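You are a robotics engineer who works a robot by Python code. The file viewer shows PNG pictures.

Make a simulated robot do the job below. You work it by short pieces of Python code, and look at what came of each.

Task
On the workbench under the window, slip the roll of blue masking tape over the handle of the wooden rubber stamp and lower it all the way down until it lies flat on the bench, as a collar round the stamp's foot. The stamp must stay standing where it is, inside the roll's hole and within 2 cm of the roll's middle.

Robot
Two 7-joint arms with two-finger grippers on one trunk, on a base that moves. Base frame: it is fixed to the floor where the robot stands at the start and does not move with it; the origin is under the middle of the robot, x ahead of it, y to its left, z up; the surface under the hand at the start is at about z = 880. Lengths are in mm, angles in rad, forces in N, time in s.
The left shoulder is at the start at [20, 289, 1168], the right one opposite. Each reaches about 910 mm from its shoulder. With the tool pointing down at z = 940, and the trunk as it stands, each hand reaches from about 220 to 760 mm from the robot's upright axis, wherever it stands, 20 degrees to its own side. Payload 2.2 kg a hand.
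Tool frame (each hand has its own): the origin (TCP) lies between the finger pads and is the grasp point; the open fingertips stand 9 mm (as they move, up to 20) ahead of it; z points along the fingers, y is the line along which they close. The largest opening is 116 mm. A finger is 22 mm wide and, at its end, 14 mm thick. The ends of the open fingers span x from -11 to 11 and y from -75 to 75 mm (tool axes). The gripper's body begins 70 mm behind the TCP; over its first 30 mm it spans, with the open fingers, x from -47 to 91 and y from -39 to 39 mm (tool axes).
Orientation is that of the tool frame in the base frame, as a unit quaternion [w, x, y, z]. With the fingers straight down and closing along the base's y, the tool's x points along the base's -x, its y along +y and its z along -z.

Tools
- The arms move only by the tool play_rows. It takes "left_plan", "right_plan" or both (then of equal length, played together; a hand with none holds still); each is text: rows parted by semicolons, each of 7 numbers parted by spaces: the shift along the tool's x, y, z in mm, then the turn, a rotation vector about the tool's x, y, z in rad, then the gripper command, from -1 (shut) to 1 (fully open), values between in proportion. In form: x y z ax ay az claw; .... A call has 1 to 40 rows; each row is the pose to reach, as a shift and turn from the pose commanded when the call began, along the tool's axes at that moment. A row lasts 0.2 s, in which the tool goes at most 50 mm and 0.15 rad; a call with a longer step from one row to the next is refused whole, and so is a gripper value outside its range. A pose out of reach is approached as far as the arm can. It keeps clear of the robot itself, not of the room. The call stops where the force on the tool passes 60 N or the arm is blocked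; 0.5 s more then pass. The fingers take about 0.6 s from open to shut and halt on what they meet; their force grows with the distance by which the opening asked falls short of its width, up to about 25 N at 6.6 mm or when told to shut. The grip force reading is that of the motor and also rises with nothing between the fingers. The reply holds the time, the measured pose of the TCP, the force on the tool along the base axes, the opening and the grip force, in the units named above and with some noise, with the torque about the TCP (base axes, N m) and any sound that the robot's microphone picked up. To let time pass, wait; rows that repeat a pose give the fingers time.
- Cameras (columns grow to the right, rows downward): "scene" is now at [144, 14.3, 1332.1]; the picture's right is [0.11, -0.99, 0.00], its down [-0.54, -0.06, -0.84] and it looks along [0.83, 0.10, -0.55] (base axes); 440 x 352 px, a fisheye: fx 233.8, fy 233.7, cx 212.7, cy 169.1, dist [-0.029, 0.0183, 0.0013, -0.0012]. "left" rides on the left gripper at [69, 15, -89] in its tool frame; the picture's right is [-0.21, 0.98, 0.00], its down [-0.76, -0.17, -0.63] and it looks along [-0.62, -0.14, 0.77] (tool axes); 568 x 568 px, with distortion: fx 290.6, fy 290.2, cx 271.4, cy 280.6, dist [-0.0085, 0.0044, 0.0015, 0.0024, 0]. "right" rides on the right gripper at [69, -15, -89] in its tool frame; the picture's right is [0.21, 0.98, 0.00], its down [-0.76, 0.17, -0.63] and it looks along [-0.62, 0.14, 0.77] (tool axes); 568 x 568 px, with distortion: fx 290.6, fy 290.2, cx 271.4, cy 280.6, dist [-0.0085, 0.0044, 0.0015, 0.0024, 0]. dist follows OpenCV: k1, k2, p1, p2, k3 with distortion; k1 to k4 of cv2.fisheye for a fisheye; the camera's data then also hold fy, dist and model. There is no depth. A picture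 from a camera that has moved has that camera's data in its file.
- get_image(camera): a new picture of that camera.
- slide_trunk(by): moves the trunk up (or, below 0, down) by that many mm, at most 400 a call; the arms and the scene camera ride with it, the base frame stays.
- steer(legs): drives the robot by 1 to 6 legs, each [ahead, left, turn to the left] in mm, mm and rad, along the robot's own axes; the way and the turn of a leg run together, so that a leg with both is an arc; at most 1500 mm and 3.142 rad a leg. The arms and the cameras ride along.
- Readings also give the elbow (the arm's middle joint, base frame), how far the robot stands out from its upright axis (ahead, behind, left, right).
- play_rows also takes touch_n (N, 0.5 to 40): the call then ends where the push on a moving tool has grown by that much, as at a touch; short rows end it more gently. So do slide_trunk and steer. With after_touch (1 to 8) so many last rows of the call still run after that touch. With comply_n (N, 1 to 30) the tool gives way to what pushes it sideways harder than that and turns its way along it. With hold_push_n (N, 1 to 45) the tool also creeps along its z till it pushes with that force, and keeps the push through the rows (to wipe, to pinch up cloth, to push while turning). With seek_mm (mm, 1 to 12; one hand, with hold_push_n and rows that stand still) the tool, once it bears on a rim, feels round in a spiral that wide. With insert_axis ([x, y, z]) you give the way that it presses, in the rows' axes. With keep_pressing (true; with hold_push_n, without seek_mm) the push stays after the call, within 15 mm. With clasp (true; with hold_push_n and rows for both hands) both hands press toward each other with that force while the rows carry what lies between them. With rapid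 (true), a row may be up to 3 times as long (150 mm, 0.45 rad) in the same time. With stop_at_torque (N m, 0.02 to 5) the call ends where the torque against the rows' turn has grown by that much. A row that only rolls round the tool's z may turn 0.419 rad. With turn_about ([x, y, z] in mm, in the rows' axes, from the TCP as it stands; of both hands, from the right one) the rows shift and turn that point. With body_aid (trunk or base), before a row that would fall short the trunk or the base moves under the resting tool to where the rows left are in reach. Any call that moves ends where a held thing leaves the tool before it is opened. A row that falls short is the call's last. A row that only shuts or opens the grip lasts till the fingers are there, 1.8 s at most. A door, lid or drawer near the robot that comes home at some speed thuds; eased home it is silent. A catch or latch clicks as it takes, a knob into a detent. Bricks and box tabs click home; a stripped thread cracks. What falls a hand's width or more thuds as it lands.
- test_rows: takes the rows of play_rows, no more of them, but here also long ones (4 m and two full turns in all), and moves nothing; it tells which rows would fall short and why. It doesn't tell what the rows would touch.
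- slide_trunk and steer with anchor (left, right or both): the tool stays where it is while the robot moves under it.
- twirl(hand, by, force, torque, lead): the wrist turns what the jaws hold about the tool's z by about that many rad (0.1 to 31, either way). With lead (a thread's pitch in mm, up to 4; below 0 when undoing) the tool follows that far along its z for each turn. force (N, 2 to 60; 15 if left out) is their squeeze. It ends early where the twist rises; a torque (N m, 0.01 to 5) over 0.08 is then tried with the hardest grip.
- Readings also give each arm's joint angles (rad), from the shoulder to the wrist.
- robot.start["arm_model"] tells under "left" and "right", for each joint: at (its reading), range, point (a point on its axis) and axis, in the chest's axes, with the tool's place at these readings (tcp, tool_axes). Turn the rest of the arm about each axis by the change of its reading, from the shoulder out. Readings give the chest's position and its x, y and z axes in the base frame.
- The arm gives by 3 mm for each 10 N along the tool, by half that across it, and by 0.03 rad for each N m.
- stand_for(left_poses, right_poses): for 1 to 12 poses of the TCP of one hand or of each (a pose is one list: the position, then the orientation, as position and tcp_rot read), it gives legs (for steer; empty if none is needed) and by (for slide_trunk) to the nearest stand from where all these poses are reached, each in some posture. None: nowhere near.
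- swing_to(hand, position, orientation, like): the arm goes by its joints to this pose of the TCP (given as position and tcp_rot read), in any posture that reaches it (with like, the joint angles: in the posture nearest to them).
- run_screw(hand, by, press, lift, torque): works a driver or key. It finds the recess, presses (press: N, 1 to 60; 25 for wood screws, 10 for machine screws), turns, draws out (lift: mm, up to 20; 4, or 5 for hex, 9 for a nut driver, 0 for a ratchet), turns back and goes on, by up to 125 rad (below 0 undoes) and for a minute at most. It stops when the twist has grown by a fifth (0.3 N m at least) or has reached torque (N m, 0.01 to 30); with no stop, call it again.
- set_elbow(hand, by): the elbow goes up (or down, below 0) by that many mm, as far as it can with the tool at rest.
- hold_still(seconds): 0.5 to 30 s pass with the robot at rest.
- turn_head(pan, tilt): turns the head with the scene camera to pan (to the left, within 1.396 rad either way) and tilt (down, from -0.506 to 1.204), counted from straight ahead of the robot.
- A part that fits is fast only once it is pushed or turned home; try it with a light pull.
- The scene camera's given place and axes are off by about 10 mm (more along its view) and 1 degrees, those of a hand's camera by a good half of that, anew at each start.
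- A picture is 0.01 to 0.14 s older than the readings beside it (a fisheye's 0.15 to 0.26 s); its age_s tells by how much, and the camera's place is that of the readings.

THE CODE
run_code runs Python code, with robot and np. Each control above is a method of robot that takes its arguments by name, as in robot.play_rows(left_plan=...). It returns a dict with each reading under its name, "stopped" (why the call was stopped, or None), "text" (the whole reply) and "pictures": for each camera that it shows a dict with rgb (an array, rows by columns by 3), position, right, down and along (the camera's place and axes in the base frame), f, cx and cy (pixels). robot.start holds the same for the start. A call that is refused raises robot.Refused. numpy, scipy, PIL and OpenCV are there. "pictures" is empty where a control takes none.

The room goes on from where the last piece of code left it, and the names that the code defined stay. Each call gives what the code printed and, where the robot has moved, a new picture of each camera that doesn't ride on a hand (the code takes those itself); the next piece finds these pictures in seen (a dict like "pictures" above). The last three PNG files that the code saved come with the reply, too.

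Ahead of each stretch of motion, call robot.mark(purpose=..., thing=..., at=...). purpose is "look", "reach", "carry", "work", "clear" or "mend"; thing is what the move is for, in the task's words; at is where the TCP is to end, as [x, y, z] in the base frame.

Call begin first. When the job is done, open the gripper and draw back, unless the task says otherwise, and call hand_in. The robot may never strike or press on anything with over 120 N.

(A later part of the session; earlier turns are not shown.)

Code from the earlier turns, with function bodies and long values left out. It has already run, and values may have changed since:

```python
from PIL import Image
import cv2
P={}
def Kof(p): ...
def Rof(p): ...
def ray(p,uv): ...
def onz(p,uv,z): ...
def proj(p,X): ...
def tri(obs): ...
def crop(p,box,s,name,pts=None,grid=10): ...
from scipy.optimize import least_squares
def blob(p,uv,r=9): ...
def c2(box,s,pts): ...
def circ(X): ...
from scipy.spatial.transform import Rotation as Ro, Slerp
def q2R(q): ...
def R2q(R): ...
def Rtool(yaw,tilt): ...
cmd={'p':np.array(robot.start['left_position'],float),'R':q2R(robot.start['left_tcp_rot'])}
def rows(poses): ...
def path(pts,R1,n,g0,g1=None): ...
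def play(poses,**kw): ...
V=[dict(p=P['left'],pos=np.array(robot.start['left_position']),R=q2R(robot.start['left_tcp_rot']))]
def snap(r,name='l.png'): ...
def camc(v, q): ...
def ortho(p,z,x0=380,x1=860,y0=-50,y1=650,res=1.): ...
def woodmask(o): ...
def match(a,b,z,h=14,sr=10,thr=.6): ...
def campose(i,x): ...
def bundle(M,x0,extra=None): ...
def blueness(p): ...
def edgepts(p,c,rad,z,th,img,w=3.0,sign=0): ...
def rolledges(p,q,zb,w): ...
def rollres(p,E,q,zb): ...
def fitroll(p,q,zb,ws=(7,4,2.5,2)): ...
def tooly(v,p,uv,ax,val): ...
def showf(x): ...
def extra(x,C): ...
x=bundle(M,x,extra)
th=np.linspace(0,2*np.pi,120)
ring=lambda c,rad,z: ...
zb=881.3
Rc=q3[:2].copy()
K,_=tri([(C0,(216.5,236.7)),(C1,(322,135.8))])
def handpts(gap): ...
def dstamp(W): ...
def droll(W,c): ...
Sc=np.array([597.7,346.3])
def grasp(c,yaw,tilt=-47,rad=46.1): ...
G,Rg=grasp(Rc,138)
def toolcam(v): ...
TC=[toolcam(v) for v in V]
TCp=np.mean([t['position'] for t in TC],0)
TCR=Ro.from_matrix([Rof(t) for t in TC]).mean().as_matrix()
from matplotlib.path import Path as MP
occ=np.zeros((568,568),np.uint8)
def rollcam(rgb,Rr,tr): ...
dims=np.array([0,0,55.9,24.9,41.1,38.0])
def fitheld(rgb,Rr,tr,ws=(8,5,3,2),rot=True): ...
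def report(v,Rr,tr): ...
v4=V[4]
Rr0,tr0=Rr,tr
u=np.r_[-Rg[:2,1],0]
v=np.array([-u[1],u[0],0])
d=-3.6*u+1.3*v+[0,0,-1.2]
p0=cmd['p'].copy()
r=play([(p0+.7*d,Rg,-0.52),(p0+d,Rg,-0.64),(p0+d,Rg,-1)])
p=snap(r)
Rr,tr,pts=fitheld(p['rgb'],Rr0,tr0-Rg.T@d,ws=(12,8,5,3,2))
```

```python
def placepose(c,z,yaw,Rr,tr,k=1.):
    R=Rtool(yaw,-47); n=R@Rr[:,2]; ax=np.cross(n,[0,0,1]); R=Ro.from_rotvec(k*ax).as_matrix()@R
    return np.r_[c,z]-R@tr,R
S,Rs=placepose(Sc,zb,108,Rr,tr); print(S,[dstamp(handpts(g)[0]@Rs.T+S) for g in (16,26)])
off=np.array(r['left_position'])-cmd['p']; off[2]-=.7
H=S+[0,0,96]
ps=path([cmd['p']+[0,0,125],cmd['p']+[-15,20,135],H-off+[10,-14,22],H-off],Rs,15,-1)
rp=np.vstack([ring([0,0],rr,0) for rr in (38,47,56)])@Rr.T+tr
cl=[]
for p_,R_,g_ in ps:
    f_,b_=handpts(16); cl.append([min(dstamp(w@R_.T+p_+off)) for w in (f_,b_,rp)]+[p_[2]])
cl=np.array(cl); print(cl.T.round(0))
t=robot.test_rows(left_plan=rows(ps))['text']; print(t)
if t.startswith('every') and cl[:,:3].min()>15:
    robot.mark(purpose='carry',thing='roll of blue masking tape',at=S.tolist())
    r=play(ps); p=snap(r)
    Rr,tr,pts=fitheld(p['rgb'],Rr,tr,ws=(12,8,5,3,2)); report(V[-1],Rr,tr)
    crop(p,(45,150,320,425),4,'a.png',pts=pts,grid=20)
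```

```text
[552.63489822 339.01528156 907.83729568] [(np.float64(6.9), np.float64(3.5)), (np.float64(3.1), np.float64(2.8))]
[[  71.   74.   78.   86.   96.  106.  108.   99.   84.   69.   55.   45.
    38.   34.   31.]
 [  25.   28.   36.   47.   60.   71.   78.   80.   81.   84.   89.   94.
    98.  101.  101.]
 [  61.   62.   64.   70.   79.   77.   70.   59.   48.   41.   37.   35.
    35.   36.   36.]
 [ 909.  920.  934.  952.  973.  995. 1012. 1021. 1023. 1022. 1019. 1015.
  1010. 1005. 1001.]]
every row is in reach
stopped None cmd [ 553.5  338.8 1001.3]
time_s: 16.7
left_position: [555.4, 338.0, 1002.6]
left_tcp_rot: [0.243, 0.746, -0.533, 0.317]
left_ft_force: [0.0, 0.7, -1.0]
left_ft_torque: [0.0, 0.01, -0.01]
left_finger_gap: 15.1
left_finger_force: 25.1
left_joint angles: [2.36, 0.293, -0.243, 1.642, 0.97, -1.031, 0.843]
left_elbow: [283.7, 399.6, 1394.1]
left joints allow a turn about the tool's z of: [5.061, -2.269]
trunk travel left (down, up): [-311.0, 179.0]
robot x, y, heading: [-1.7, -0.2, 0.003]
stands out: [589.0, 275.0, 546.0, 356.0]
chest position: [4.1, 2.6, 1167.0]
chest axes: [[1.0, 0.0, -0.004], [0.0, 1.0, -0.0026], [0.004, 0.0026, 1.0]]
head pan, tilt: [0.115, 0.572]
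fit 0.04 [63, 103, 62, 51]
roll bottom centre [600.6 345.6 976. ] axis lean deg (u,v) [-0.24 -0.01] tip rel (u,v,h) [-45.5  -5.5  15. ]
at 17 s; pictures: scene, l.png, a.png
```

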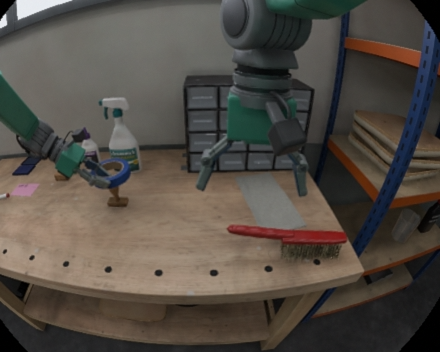

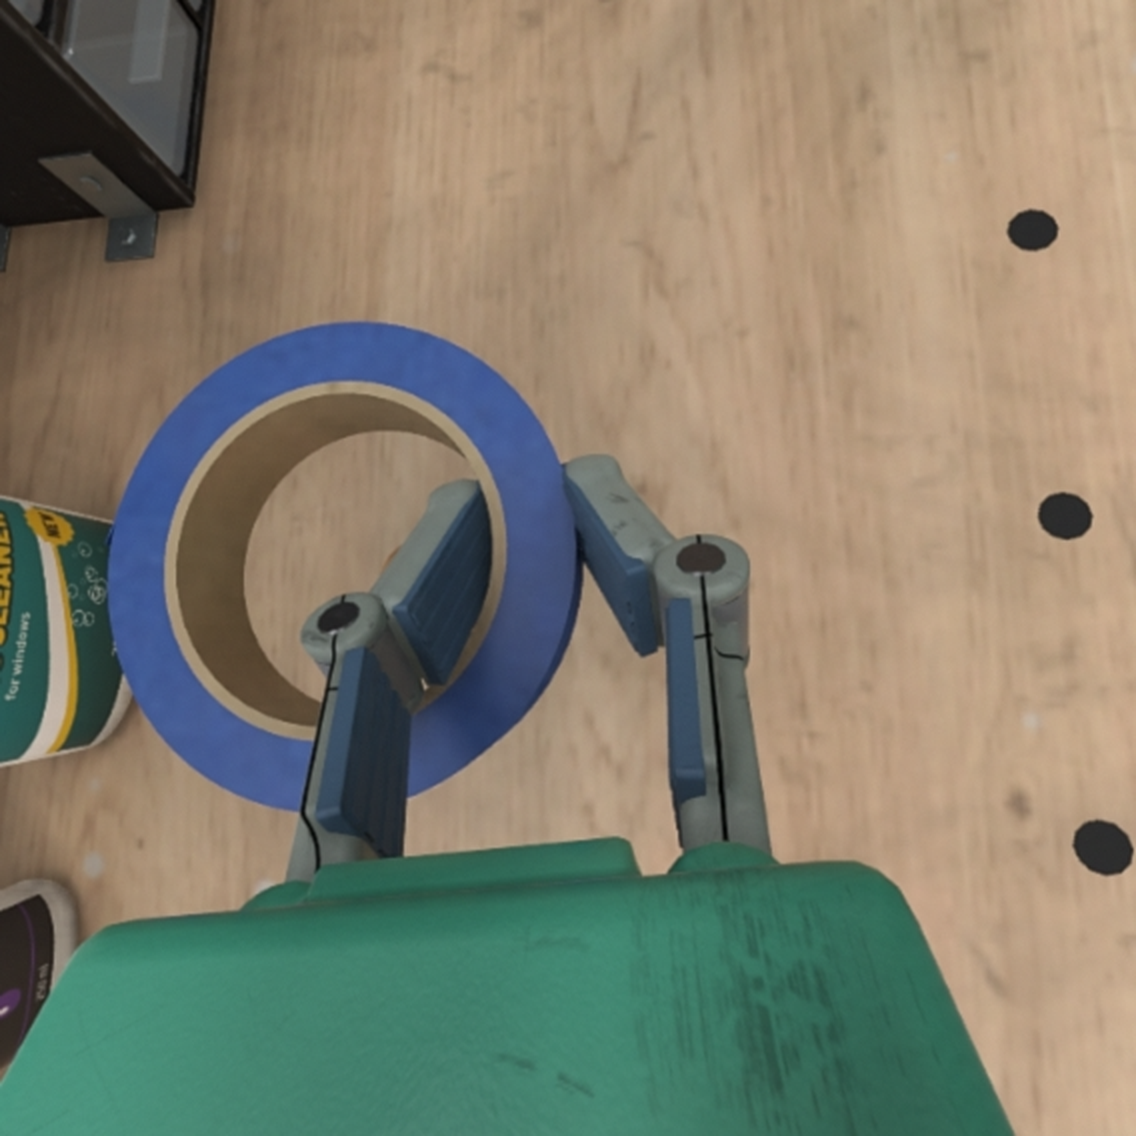

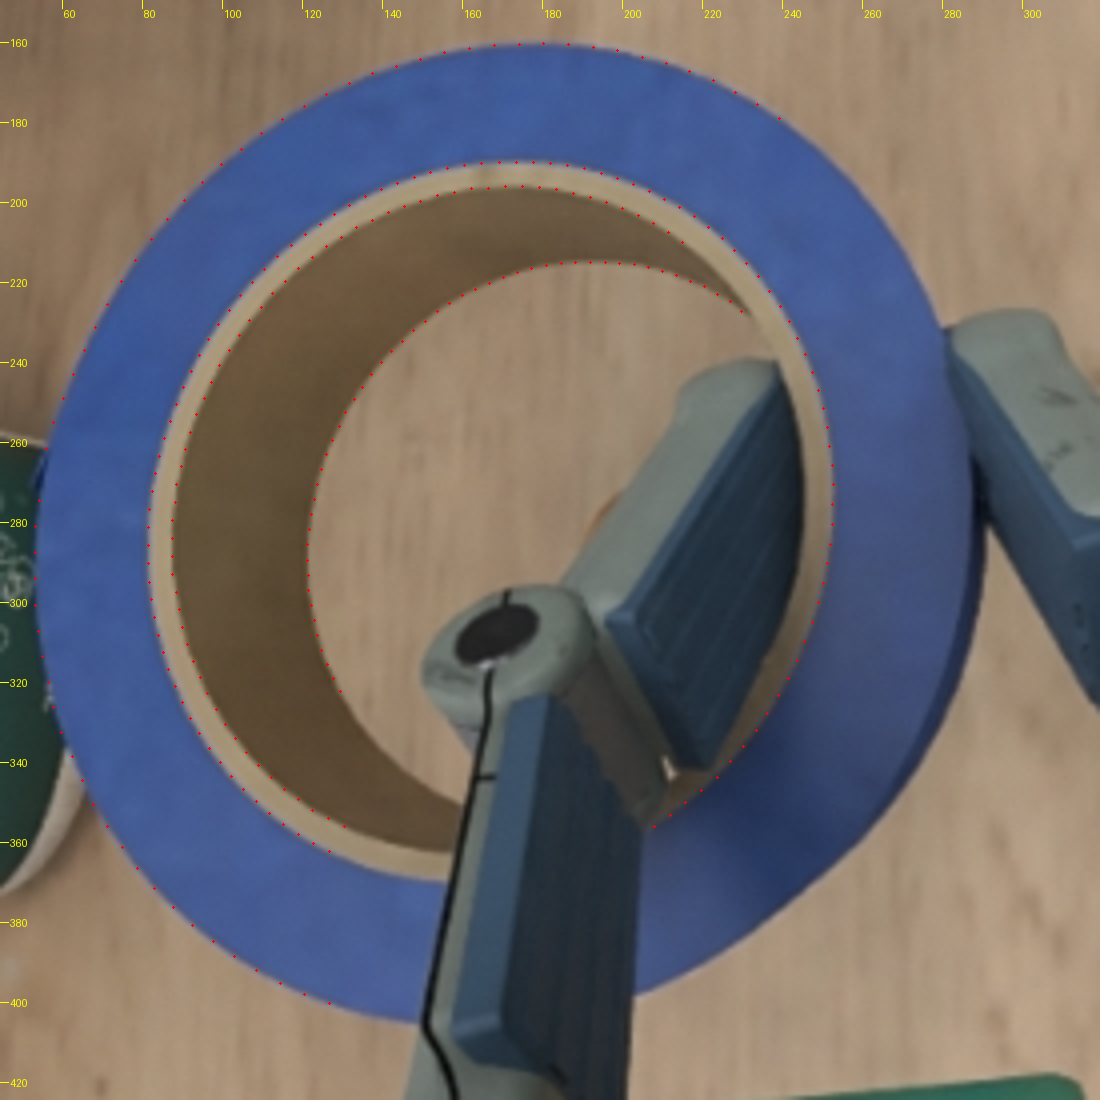

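```python
def withcorr(v,e):
    p=dict(v['p']); dR=Ro.from_rotvec(e[:3]).as_matrix(); R=dR@v['R']; pos=v['pos']+e[3:]
    p['right'],p['down'],p['along']=(R@TCR).T; p['position']=pos+R@TCp
    return dict(p=p,pos=pos,R=R)
def locate(v):
    e=np.zeros(6)
    for it in range(2):
        Wp=[];Up=[]
        for i in (0,1):
            Ci=campose(i,x); ua,ub=match(Ci,withcorr(v,e)['p'],x[6],sr=7); Wp.append(onz(Ci,ua,x[6])); Up.append(ub)
        Wp=np.vstack(Wp);Up=np.vstack(Up)
        s=least_squares(lambda e:np.r_[(onz(withcorr(v,e)['p'],Up,x[6])-Wp)[:,:2].ravel()/.4,e[:3]/.005,e[3:]/3],e,loss='cauchy',x_scale=[.003]*3+[1]*3); e=s.x
    print('locate',len(Wp),e.round(4),np.median(np.abs(s.fun)).round(2)); return withcorr(v,e)
vc=locate(V[-1]); c,n=report(vc,Rr,tr)
sl=c2((45,150),4,[(586,537),(598,513),(620,492)])
print('knob sliver dist',[round(float(np.linalg.norm(np.cross(K-vc['p']['position'],d))),1) for d in ray(vc['p'],sl)])
print('caps',tooly(vc,vc['p'],[(168.6,307.7),(350,278.7)],0,12).round(1)); f_=handpts(16)[0]; print('model knuckle',f_[np.argmin(f_[:,1])])
u=np.r_[-vc['R'][:2,1],0]; v=np.array([-u[1],u[0],0]); Rs=vc['R']; S=np.r_[Sc,zb]-Rs@tr
rp=np.vstack([ring([0,0],38,z) for z in (0,10,20)])@Rr.T+tr
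for du,dv in ((0,0),(-2,0),(-2.5,1),(-3,1.5),(-4,1.5),(-4,4)):
    print(du,dv,[(h,min(dstamp(f_@Rs.T+S+du*u+dv*v+[0,0,h])).item(),dstamp(rp@Rs.T+S+du*u+dv*v+[0,0,h])[0].item()) for h in (50,40,30,20,12,6,0)])
a=Image.fromarray(P['scene']['rgb']).crop((85,150,155,220)).resize((560,560),Image.BICUBIC); b=Image.fromarray(seen['scene']['rgb']).crop((85,150,155,220)).resize((560,560),Image.BICUBIC)
Image.fromarray(np.hstack([a,b])).save('c.png')
print(proj(P['scene'],np.r_[Sc,zb]),proj(seen['scene'],np.r_[Sc,zb]))
```

```text
locate 406 [-3.0000e-04 -1.1000e-03 -1.9000e-03  8.7710e-01 -2.4420e-01  2.0509e+00] 0.13
roll bottom centre [601.5 345.2 978.1] axis lean deg (u,v) [-0.3   0.03] tip rel (u,v,h) [-45.5  -5.4  14.9]
knob sliver dist [16.1, 16.4, 16.3]
caps [[ 12.  -29.7 -25.7]
 [ 12.   31.6 -26. ]]
model knuckle [-11.5        -38.81496547 -24.85728921]
0 0 [(50, 8.2, 32.2), (40, 6.3, 22.3), (30, 4.3, 12.7), (20, 0.7, 4.8), (12, 0.0, 4.4), (6, 1.6, 4.4), (0, 3.5, 4.4)]
-2 0 [(50, 10.1, 32.3), (40, 8.2, 22.4), (30, 6.3, 12.6), (20, 1.7, 4.0), (12, 1.0, 3.4), (6, 2.6, 3.3), (0, 4.4, 3.3)]
-2.5 1 [(50, 10.8, 32.2), (40, 8.9, 22.2), (30, 7.0, 12.4), (20, 2.7, 3.4), (12, 2.1, 2.6), (6, 3.7, 2.6), (0, 5.4, 2.6)]
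-3 1.5 [(50, 11.4, 32.2), (40, 9.4, 22.2), (30, 7.5, 12.3), (20, 3.4, 2.9), (12, 2.8, 2.0), (6, 4.4, 2.0), (0, 6.1, 2.0)]
-4 1.5 [(50, 12.4, 32.1), (40, 10.4, 22.2), (30, 8.5, 12.2), (20, 3.9, 2.7), (12, 3.4, 1.8), (6, 5.0, 1.7), (0, 6.6, 1.7)]
-4 4 [(50, 12.8, 32.1), (40, 10.9, 22.1), (30, 8.9, 12.1), (20, 5.9, 2.1), (12, 5.4, 0.0), (6, 7.0, 0.0), (0, 8.5, 0.0)]
[[119.92466091 206.08231424]] [[119.93516618 205.96278406]]
at 17 s; pictures: c.png
```

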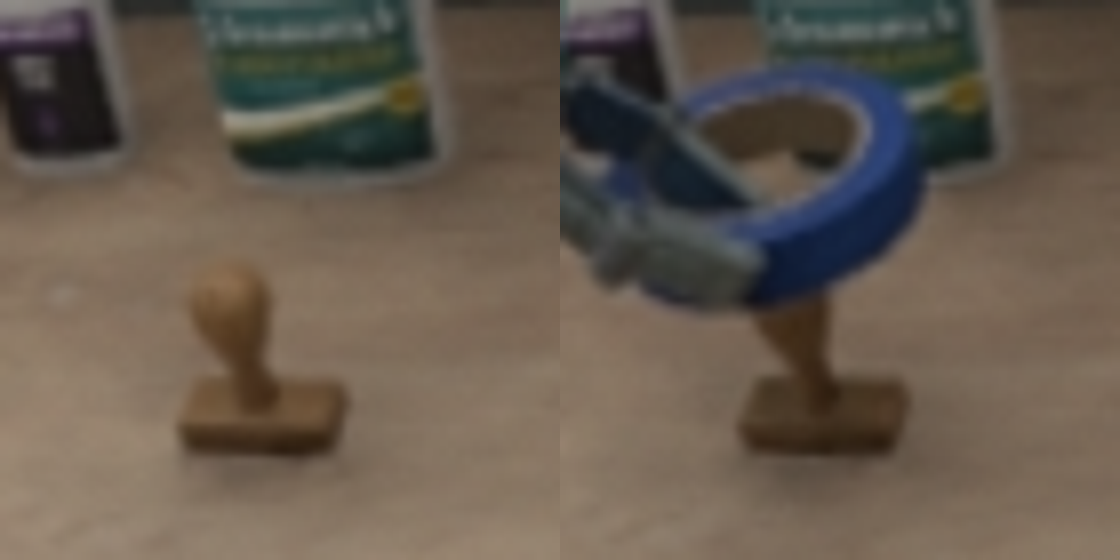

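```python
f_=handpts(16)[0]+[0,1.0,0]
Rlev=Ro.from_rotvec(np.cross(n,[0,0,1])).as_matrix()@vc['R']
ld=(-.55*u+.83*v); lax=np.cross([0,0,1],ld)
def truepose(h,lean,du=-2.2,dv=.4):
    R=Ro.from_rotvec(lax*np.radians(lean)).as_matrix()@Rlev
    return np.r_[Sc,zb+h+8]+du*u+dv*v-R@(tr+8*Rr[:,2]),R
for h,l in ((60,4),(40,7),(28,7),(20,7),(15,6.5),(10,4.6),(5,2.3),(0,0)):
    p_,R_=truepose(h,l); print(h,l,dstamp(f_@R_.T+p_),dstamp(rp@R_.T+p_))
def tocmd(p_,R_,vc):
    return p_-(vc['pos']-cmd['p']),R_@vc['R'].T@cmd['R']
pt,Rt=tocmd(*truepose(27,7,-2.8,.8),vc)
ps=path([np.r_[pt[:2],cmd['p'][2]-15],pt],Rt,9,-1)
o=vc['pos']-cmd['p']; dRm=cmd['R'].T@vc['R']
print([min(dstamp(f_@(R_@dRm).T+p_+o)).item() for p_,R_,g in ps])
robot.mark(purpose='carry',thing='roll of blue masking tape',at=truepose(0,0)[0].tolist())
r=play(ps); p=snap(r)
vc=locate(V[-1]); report(vc,Rr,tr)
def stamppts(p):
    a=np.radians(8.7); e1=np.array([np.cos(a),np.sin(a),0]); e2=np.array([-e1[1],e1[0],0]); c=np.r_[Sc,zb+15]
    cs=[c+s1*14.2*e1+s2*30.5*e2 for s1,s2 in((1,1),(1,-1),(-1,-1),(-1,1),(1,1))]
    d=K-p['position']; d/=np.linalg.norm(d); a1=np.cross(d,[1,0,0]); a1/=np.linalg.norm(a1); a2=np.cross(d,a1)
    return proj(p,np.vstack([np.linspace(cs[i],cs[i+1],20) for i in range(4)]+[K+15.8*(np.outer(np.cos(th),a1)+np.outer(np.sin(th),a2))]))
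crop(p,(45,150,320,425),4,'a.png',pts=np.vstack([stamppts(vc['p']),pts]),grid=20)
```

```text
60 4 (np.float64(47.6), np.float64(13.0)) (np.float64(39.8), np.float64(21.1))
40 7 (np.float64(28.3), np.float64(10.5)) (np.float64(18.2), np.float64(19.5))
28 7 (np.float64(18.7), np.float64(9.1)) (np.float64(7.1), np.float64(20.6))
20 7 (np.float64(14.4), np.float64(6.5)) (np.float64(3.1), np.float64(22.7))
15 6.5 (np.float64(13.3), np.float64(6.0)) (np.float64(3.1), np.float64(24.7))
10 4.6 (np.float64(12.4), np.float64(5.6)) (np.float64(3.3), np.float64(27.0))
5 2.3 (np.float64(11.4), np.float64(5.3)) (np.float64(3.2), np.float64(27.4))
0 0 (np.float64(10.2), np.float64(5.2)) (np.float64(3.3), np.float64(27.3))
[29.0, 24.9, 19.6, 15.1, 13.0, 11.8, 10.7, 10.0, 9.2]
stopped None cmd [545.3 341.1 927.8]
time_s: 19.0
left_position: [545.3, 341.9, 929.0]
left_tcp_rot: [0.249, 0.72, -0.533, 0.37]
left_ft_force: [-0.2, -0.6, -1.0]
left_ft_torque: [-0.01, 0.03, -0.02]
left_finger_gap: 15.1
left_finger_force: 25.2
left_joint angles: [2.208, 0.452, -0.138, 1.649, 1.035, -0.939, 0.593]
left_elbow: [300.3, 446.6, 1335.9]
left joints allow a turn about the tool's z of: [4.712, -2.443]
trunk travel left (down, up): [-311.0, 179.0]
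robot x, y, heading: [-1.7, -0.2, 0.003]
stands out: [578.0, 275.0, 555.0, 355.0]
chest position: [3.9, 3.0, 1167.0]
chest axes: [[1.0, 0.0, -0.0038], [0.0, 1.0, -0.0029], [0.0038, 0.0029, 1.0]]
head pan, tilt: [0.115, 0.572]
locate 315 [-7.0000e-04 -6.0000e-04  1.0000e-04  1.7659e+00 -2.2550e-01  1.4910e+00] 0.14
roll bottom centre [594.5 347.  907.6] axis lean deg (u,v) [-3.71  5.86] tip rel (u,v,h) [-46.3  -4.   12.7]
at 19 s; pictures: scene, l.png, a.png
```

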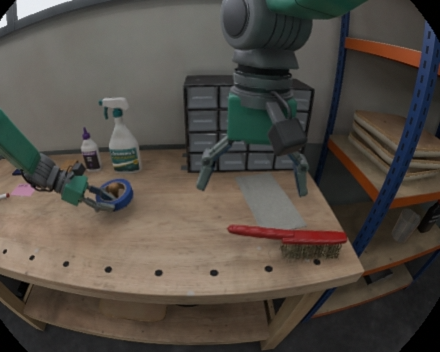

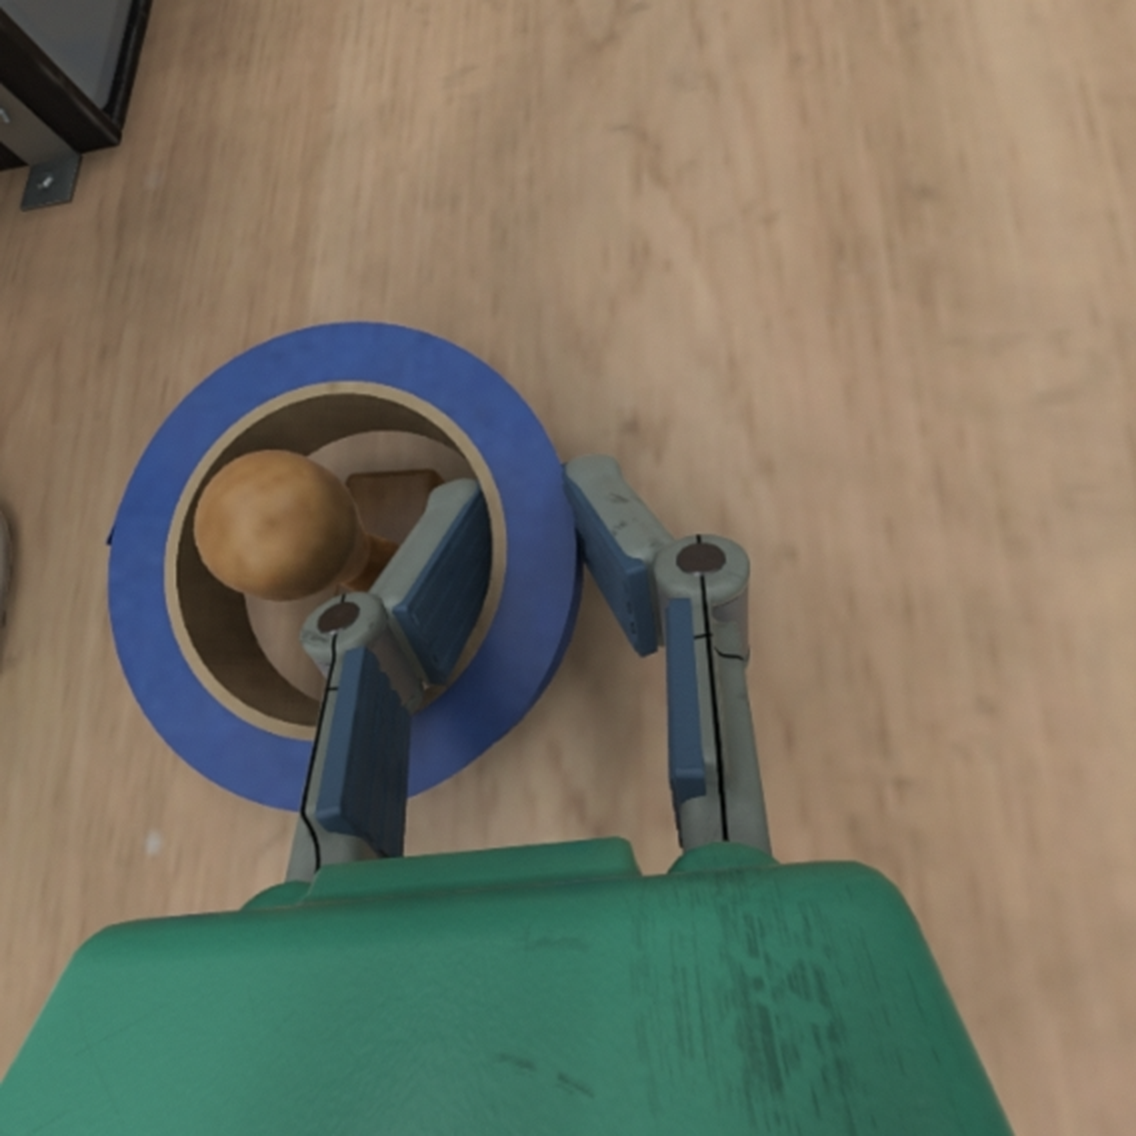

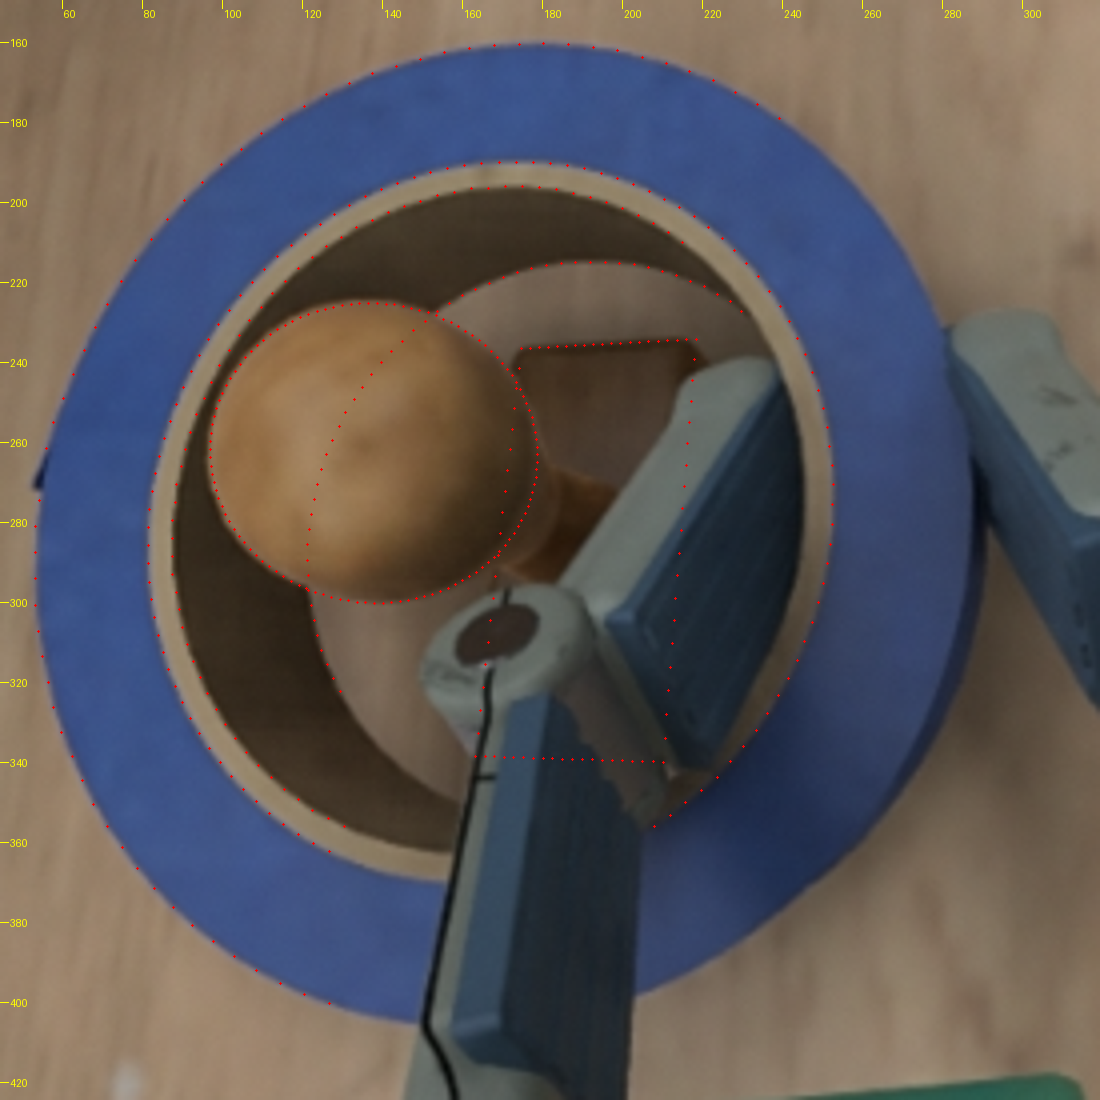

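```python
ps=[tocmd(*truepose(h,l),vc)+(-1,) for h,l in ((23,7),(18.5,6.8),(14,6),(10,4.3),(6.5,2.5),(3.5,1),(1.2,0),(-.4,0),(-1.5,0))]
robot.mark(purpose='carry',thing='roll of blue masking tape',at=truepose(0,0)[0].tolist())
r=play(ps,touch_n=4); p=snap(r)
Rr2,tr2,pts=fitheld(p['rgb'],Rr,tr,ws=(4,3,2))
vc=locate(V[-1]); report(vc,Rr,tr); report(vc,Rr2,tr2)
crop(p,(5,150,320,425),3,'a.png',pts=np.vstack([stamppts(vc['p']),pts]),grid=20)
```

```text
stopped None cmd [548.7 337.9 903.9]
time_s: 21.1
left_position: [548.5, 336.9, 907.3]
left_tcp_rot: [0.243, 0.748, -0.531, 0.316]
left_ft_force: [-0.1, -0.7, 1.3]
left_ft_torque: [0.04, 0.04, 0.0]
left_finger_gap: 15.1
left_finger_force: 24.8
left_joint angles: [2.161, 0.363, -0.162, 1.613, 1.03, -0.925, 0.691]
left_elbow: [317.6, 423.2, 1329.1]
left joints allow a turn about the tool's z of: [4.887, -2.443]
trunk travel left (down, up): [-311.0, 179.0]
robot x, y, heading: [-1.7, -0.2, 0.003]
stands out: [583.0, 275.0, 543.0, 356.0]
chest position: [3.9, 2.6, 1167.1]
chest axes: [[1.0, 0.0, -0.0038], [0.0, 1.0, -0.0026], [0.0038, 0.0026, 1.0]]
head pan, tilt: [0.115, 0.572]
fit 0.053 [59, 97, 59, 44]
locate 198 [-1.0000e-03 -8.0000e-04 -1.1000e-03  1.7808e+00 -2.9890e-01  7.3410e-01] 0.14
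roll bottom centre [595.3 344.3 881.3] axis lean deg (u,v) [-0.08 -0.05] tip rel (u,v,h) [-45.5  -5.5  15.1]
roll bottom centre [595.4 344.3 881.3] axis lean deg (u,v) [-0.19  0.05] tip rel (u,v,h) [-45.5  -5.4  15.2]
at 21 s; pictures: scene, l.png, a.png
```

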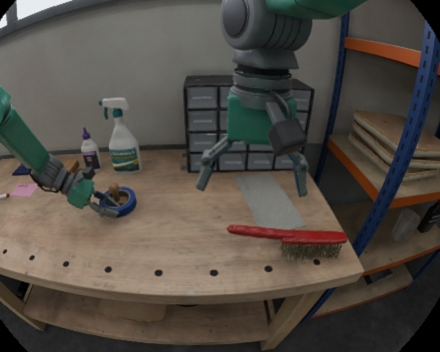

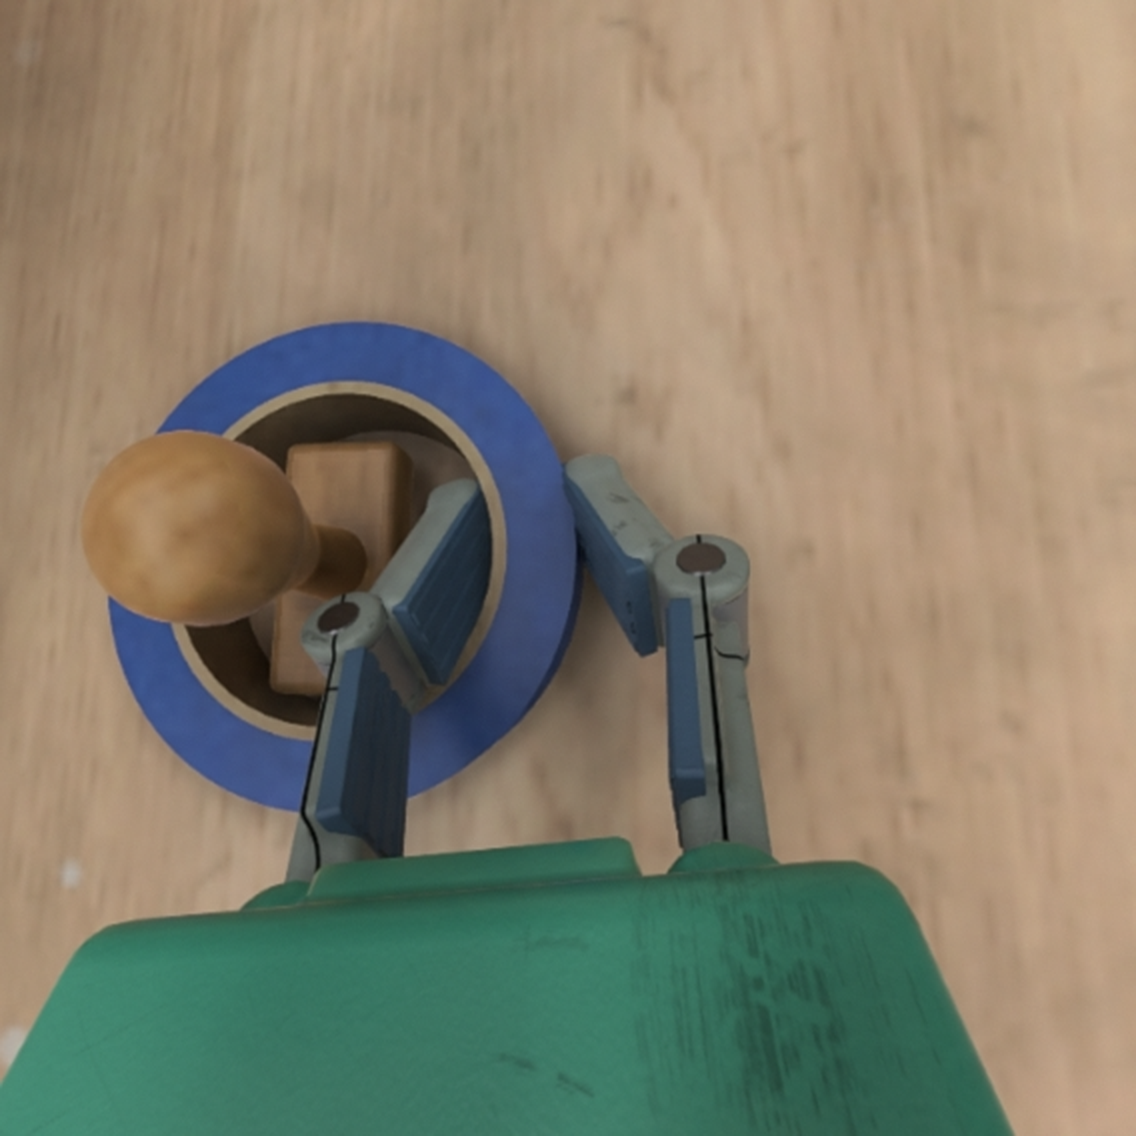

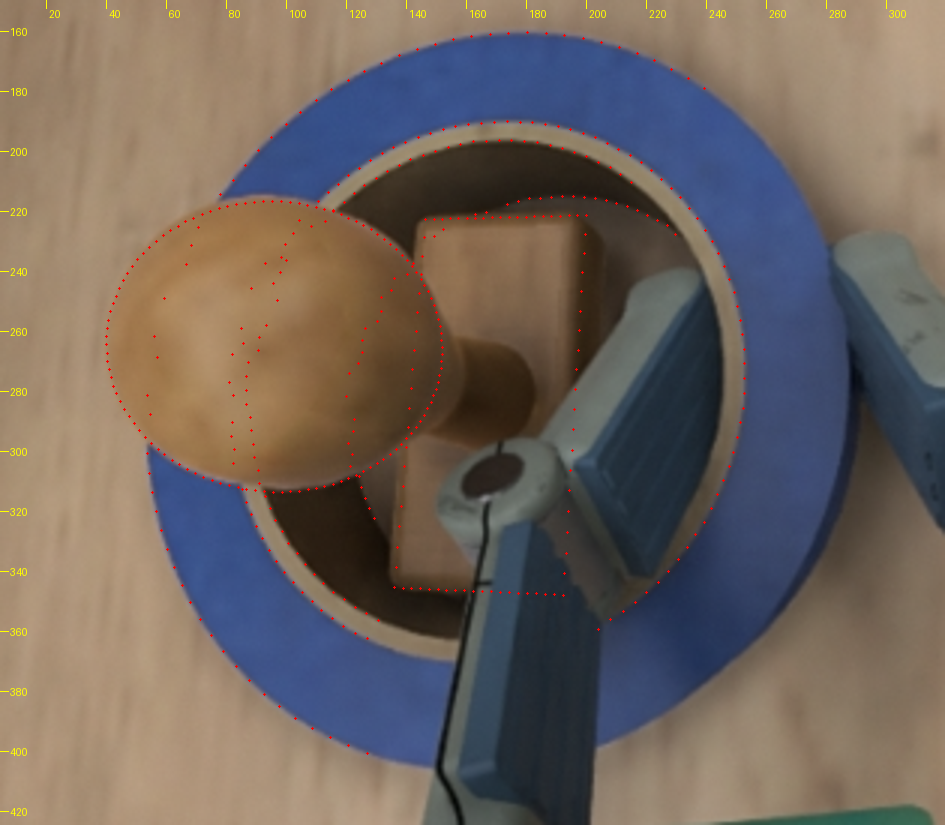

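```python
Rn=np.array([595.3,344.3]); pT,RT=vc['pos'],vc['R']; tipT=pT+17*RT[:,2]
def outpose(h,du,dv,lean):
    R=Ro.from_rotvec(lax*np.radians(lean)).as_matrix()@RT
    return tipT+du*u+dv*v+[0,0,h]-17*R[:,2],R
for gap in (25,28):
  f_=handpts(gap)[0]
  for lean in (0,4):
    print('gap',gap,'lean',lean)
    for h in (0,5,10,15,20,25,30,40):
        best=max(((min(min(dstamp(W)),droll(W,Rn)),du,dv) for du in range(-6,5,1) for dv in range(-2,36,2) for p_,R_ in [outpose(h,du,dv,lean)] for W in [f_@R_.T+p_]))
        print(h,[float(b) for b in best],end='; ')
    print()
```

```text
gap 25 lean 0
0 [2.2, 0.0, 0.0]; 5 [2.8, -1.0, 2.0]; 10 [2.9, -1.0, 4.0]; 15 [2.9, -1.0, 4.0]; 20 [3.9, 0.0, 6.0]; 25 [6.9, 1.0, 16.0]; 30 [11.0, -5.0, 14.0]; 40 [19.0, -6.0, 34.0]; 
gap 25 lean 4
0 [1.9, 0.0, 0.0]; 5 [2.6, -1.0, 0.0]; 10 [3.0, -1.0, 2.0]; 15 [3.1, -1.0, 4.0]; 20 [3.7, -1.0, 4.0]; 25 [7.2, 0.0, 12.0]; 30 [11.5, -6.0, 8.0]; 40 [19.5, -6.0, 34.0]; 
gap 28 lean 0
0 [2.9, -1.0, 0.0]; 5 [3.3, 0.0, 4.0]; 10 [3.6, 0.0, 6.0]; 15 [4.1, 0.0, 8.0]; 20 [4.6, 1.0, 10.0]; 25 [6.8, 1.0, 18.0]; 30 [10.9, -6.0, 14.0]; 40 [17.7, -6.0, 34.0]; 
gap 28 lean 4
0 [2.7, 0.0, -2.0]; 5 [3.5, 0.0, 2.0]; 10 [4.0, -2.0, 2.0]; 15 [4.6, -1.0, 4.0]; 20 [4.9, -1.0, 4.0]; 25 [7.1, -2.0, 10.0]; 30 [11.4, -6.0, 14.0]; 40 [18.2, -6.0, 34.0];
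at 21 s; pictures: none, as the robot has not moved
```

```python
g=-0.525
seq=[(0,-.3,0,0,g),(2,-.6,.8,.5,g),(6,-1,2,2,g),(12,-1.2,3.5,3.5,g),(20,-1.5,6,4,g),(32,-4,13,4,g),(50,-10,24,4,g),(73,-18,37,4,g),(97,-27,49,4,-.2),(119,-35,59,4,.3),(136,-41,66,4,.8),(146,-44,70,4,1),(150,-45,72,4,1)]
for h,du,dv,l,gg in seq:
    p_,R_=outpose(h,du,dv,l); W=handpts((gg+1)*58)[0]@R_.T+p_; print(h,min(dstamp(W)),droll(W,Rn),end='; ')
ps=[(cmd['p'].copy(),cmd['R'],g)]+[tocmd(*outpose(*s_[:4]),vc)+(s_[4],) for s_ in seq[1:]]
t=robot.test_rows(left_plan=rows(ps))['text']; print(t)
if t.startswith('every'):
    robot.mark(purpose='clear',thing='roll of blue masking tape',at=outpose(*seq[-1][:4])[0].tolist())
    r=play(ps); p=snap(r)
    vc=locate(V[-1])
    qf,Ef=fitroll(vc['p'],np.r_[Rn,55.9,24.9,41.2,37.8],x[6],ws=(4,2.5,2))
    cu=proj(vc['p'],np.r_[Rn,zb+25])[0].astype(int)
    crop(p,(cu[0]-85,cu[1]-85,cu[0]+85,cu[1]+85),6,'a.png',pts=np.vstack([stamppts(vc['p']),proj(vc['p'],ring(Rn,55.9,zb+24.9))]),grid=20)
    crop(robot.get_image(camera='scene')['pictures']['scene'],(60,130,200,240),7,'c.png')
```

```text
0 2.6 3.3; 2 2.9 3.4; 6 4.0 3.6; 12 4.7 4.3; 20 6.2 4.1; 32 9.6 13.6; 50 19.7 30.2; 73 40.2 53.2; 97 59.8 78.1; 119 80.2 102.9; 136 100.1 123.2; 146 111.9 135.2; 150 116.4 139.6; every row is in reach
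stopped None cmd [ 482.9  392.8 1053.1]
time_s: 24.6
left_position: [480.3, 392.4, 1053.2]
left_tcp_rot: [0.243, 0.732, -0.53, 0.351]
left_ft_force: [0.7, -0.3, 0.3]
left_ft_torque: [-0.01, 0.0, 0.02]
left_finger_gap: 114.2
left_finger_force: 0.0
left_joint angles: [2.594, 0.394, -0.412, 1.829, 0.89, -1.098, 0.731]
left_elbow: [219.1, 440.5, 1435.3]
left joints allow a turn about the tool's z of: [4.887, -2.443]
trunk travel left (down, up): [-311.0, 179.0]
robot x, y, heading: [-1.7, -0.2, 0.003]
stands out: [556.0, 276.0, 605.0, 355.0]
chest position: [4.4, 1.7, 1166.4]
chest axes: [[1.0, 0.0, -0.0033], [0.0, 1.0, -0.0029], [0.0033, 0.0029, 1.0]]
head pan, tilt: [0.115, 0.572]
locate 786 [-2.4000e-03  5.0000e-04 -2.3000e-03  1.5572e+00  4.7160e-01  1.6600e+00] 0.15
roll [595.24 344.4   55.84  24.4   41.09  37.77] 0.1
at 25 s; pictures: scene, l.png, a.png, c.png
```

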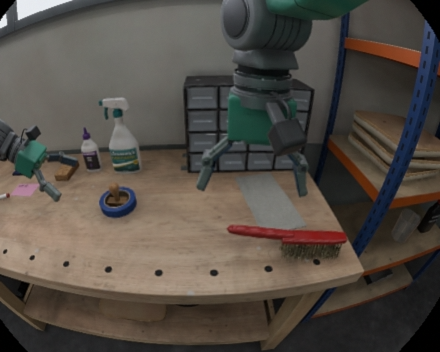

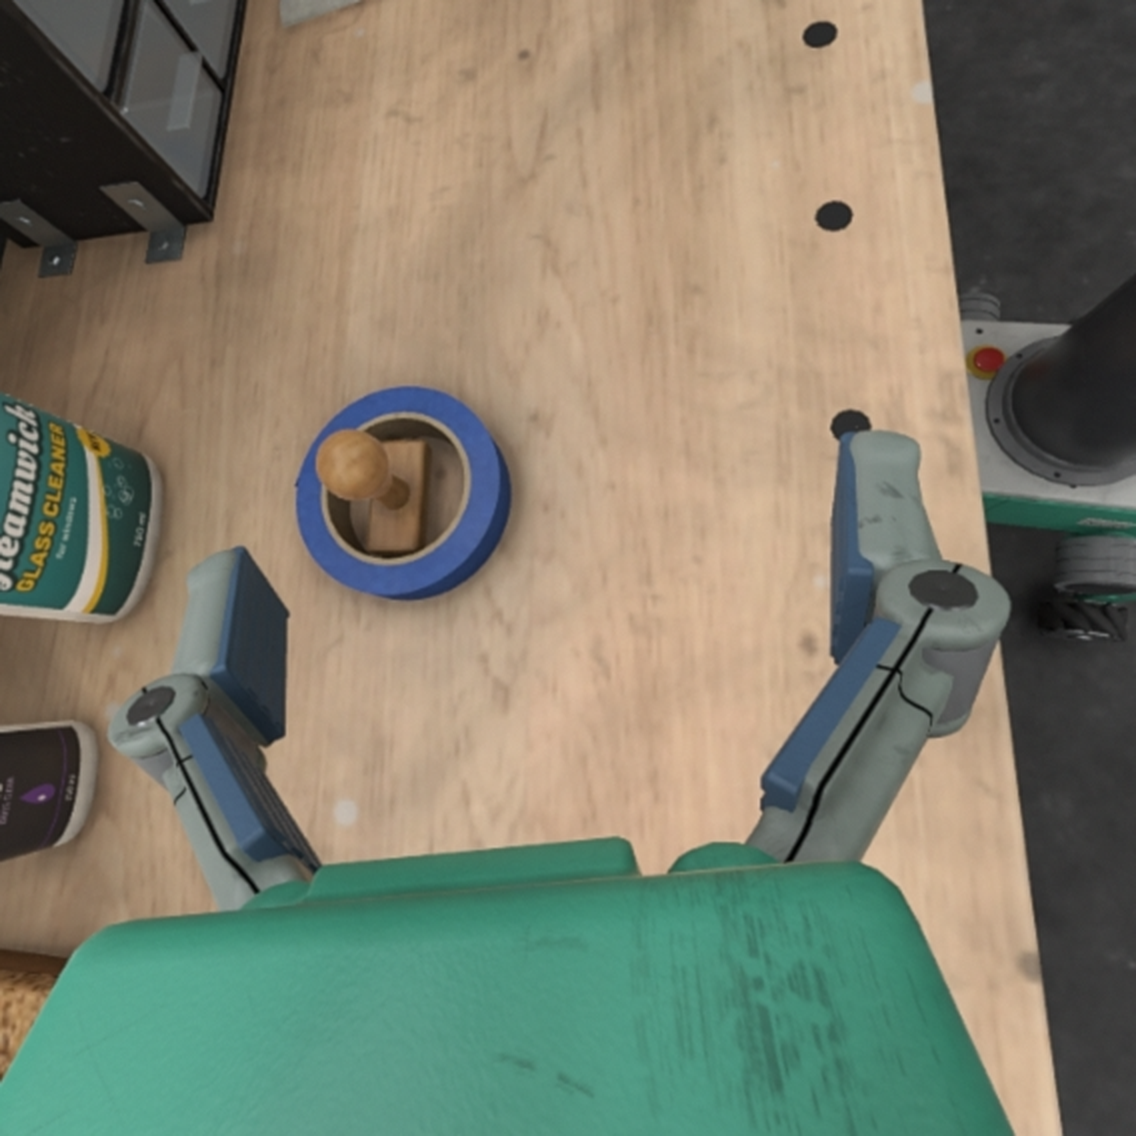

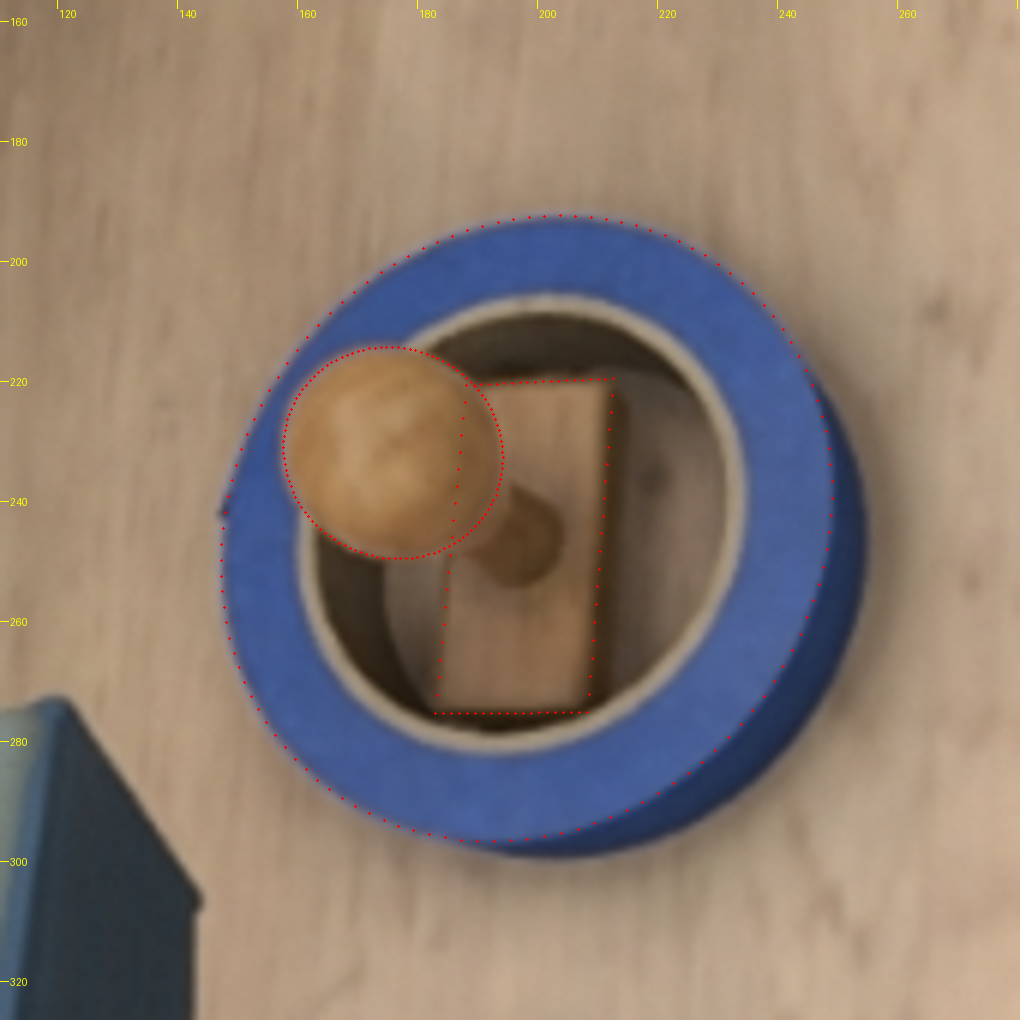

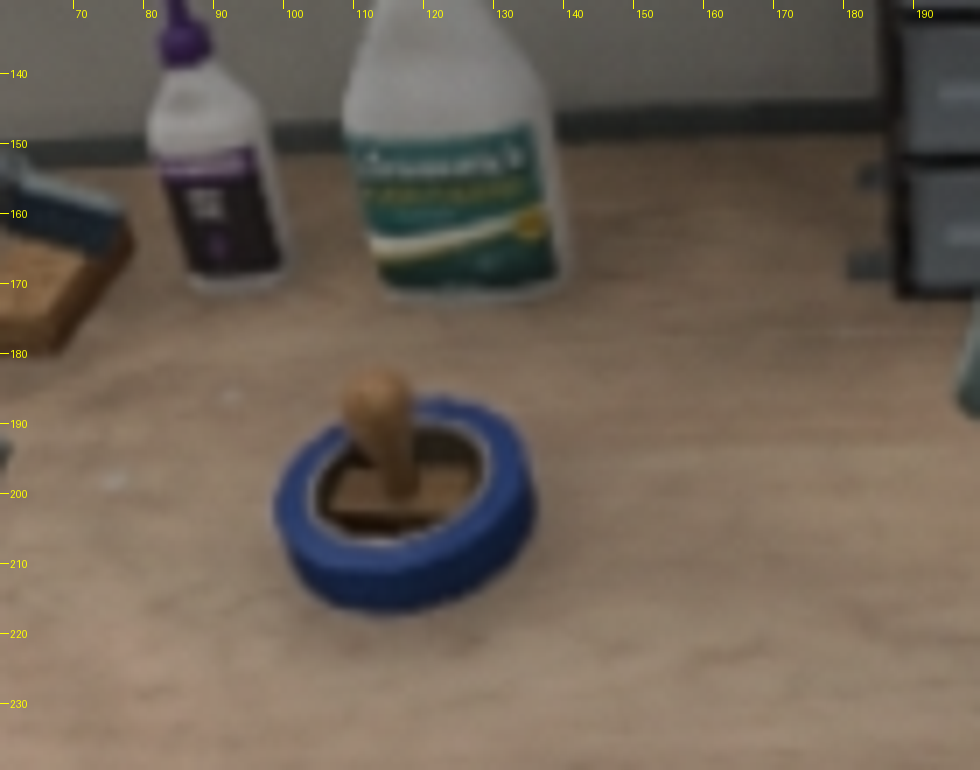

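Request:
hand_in()

```text
Handed in.
```

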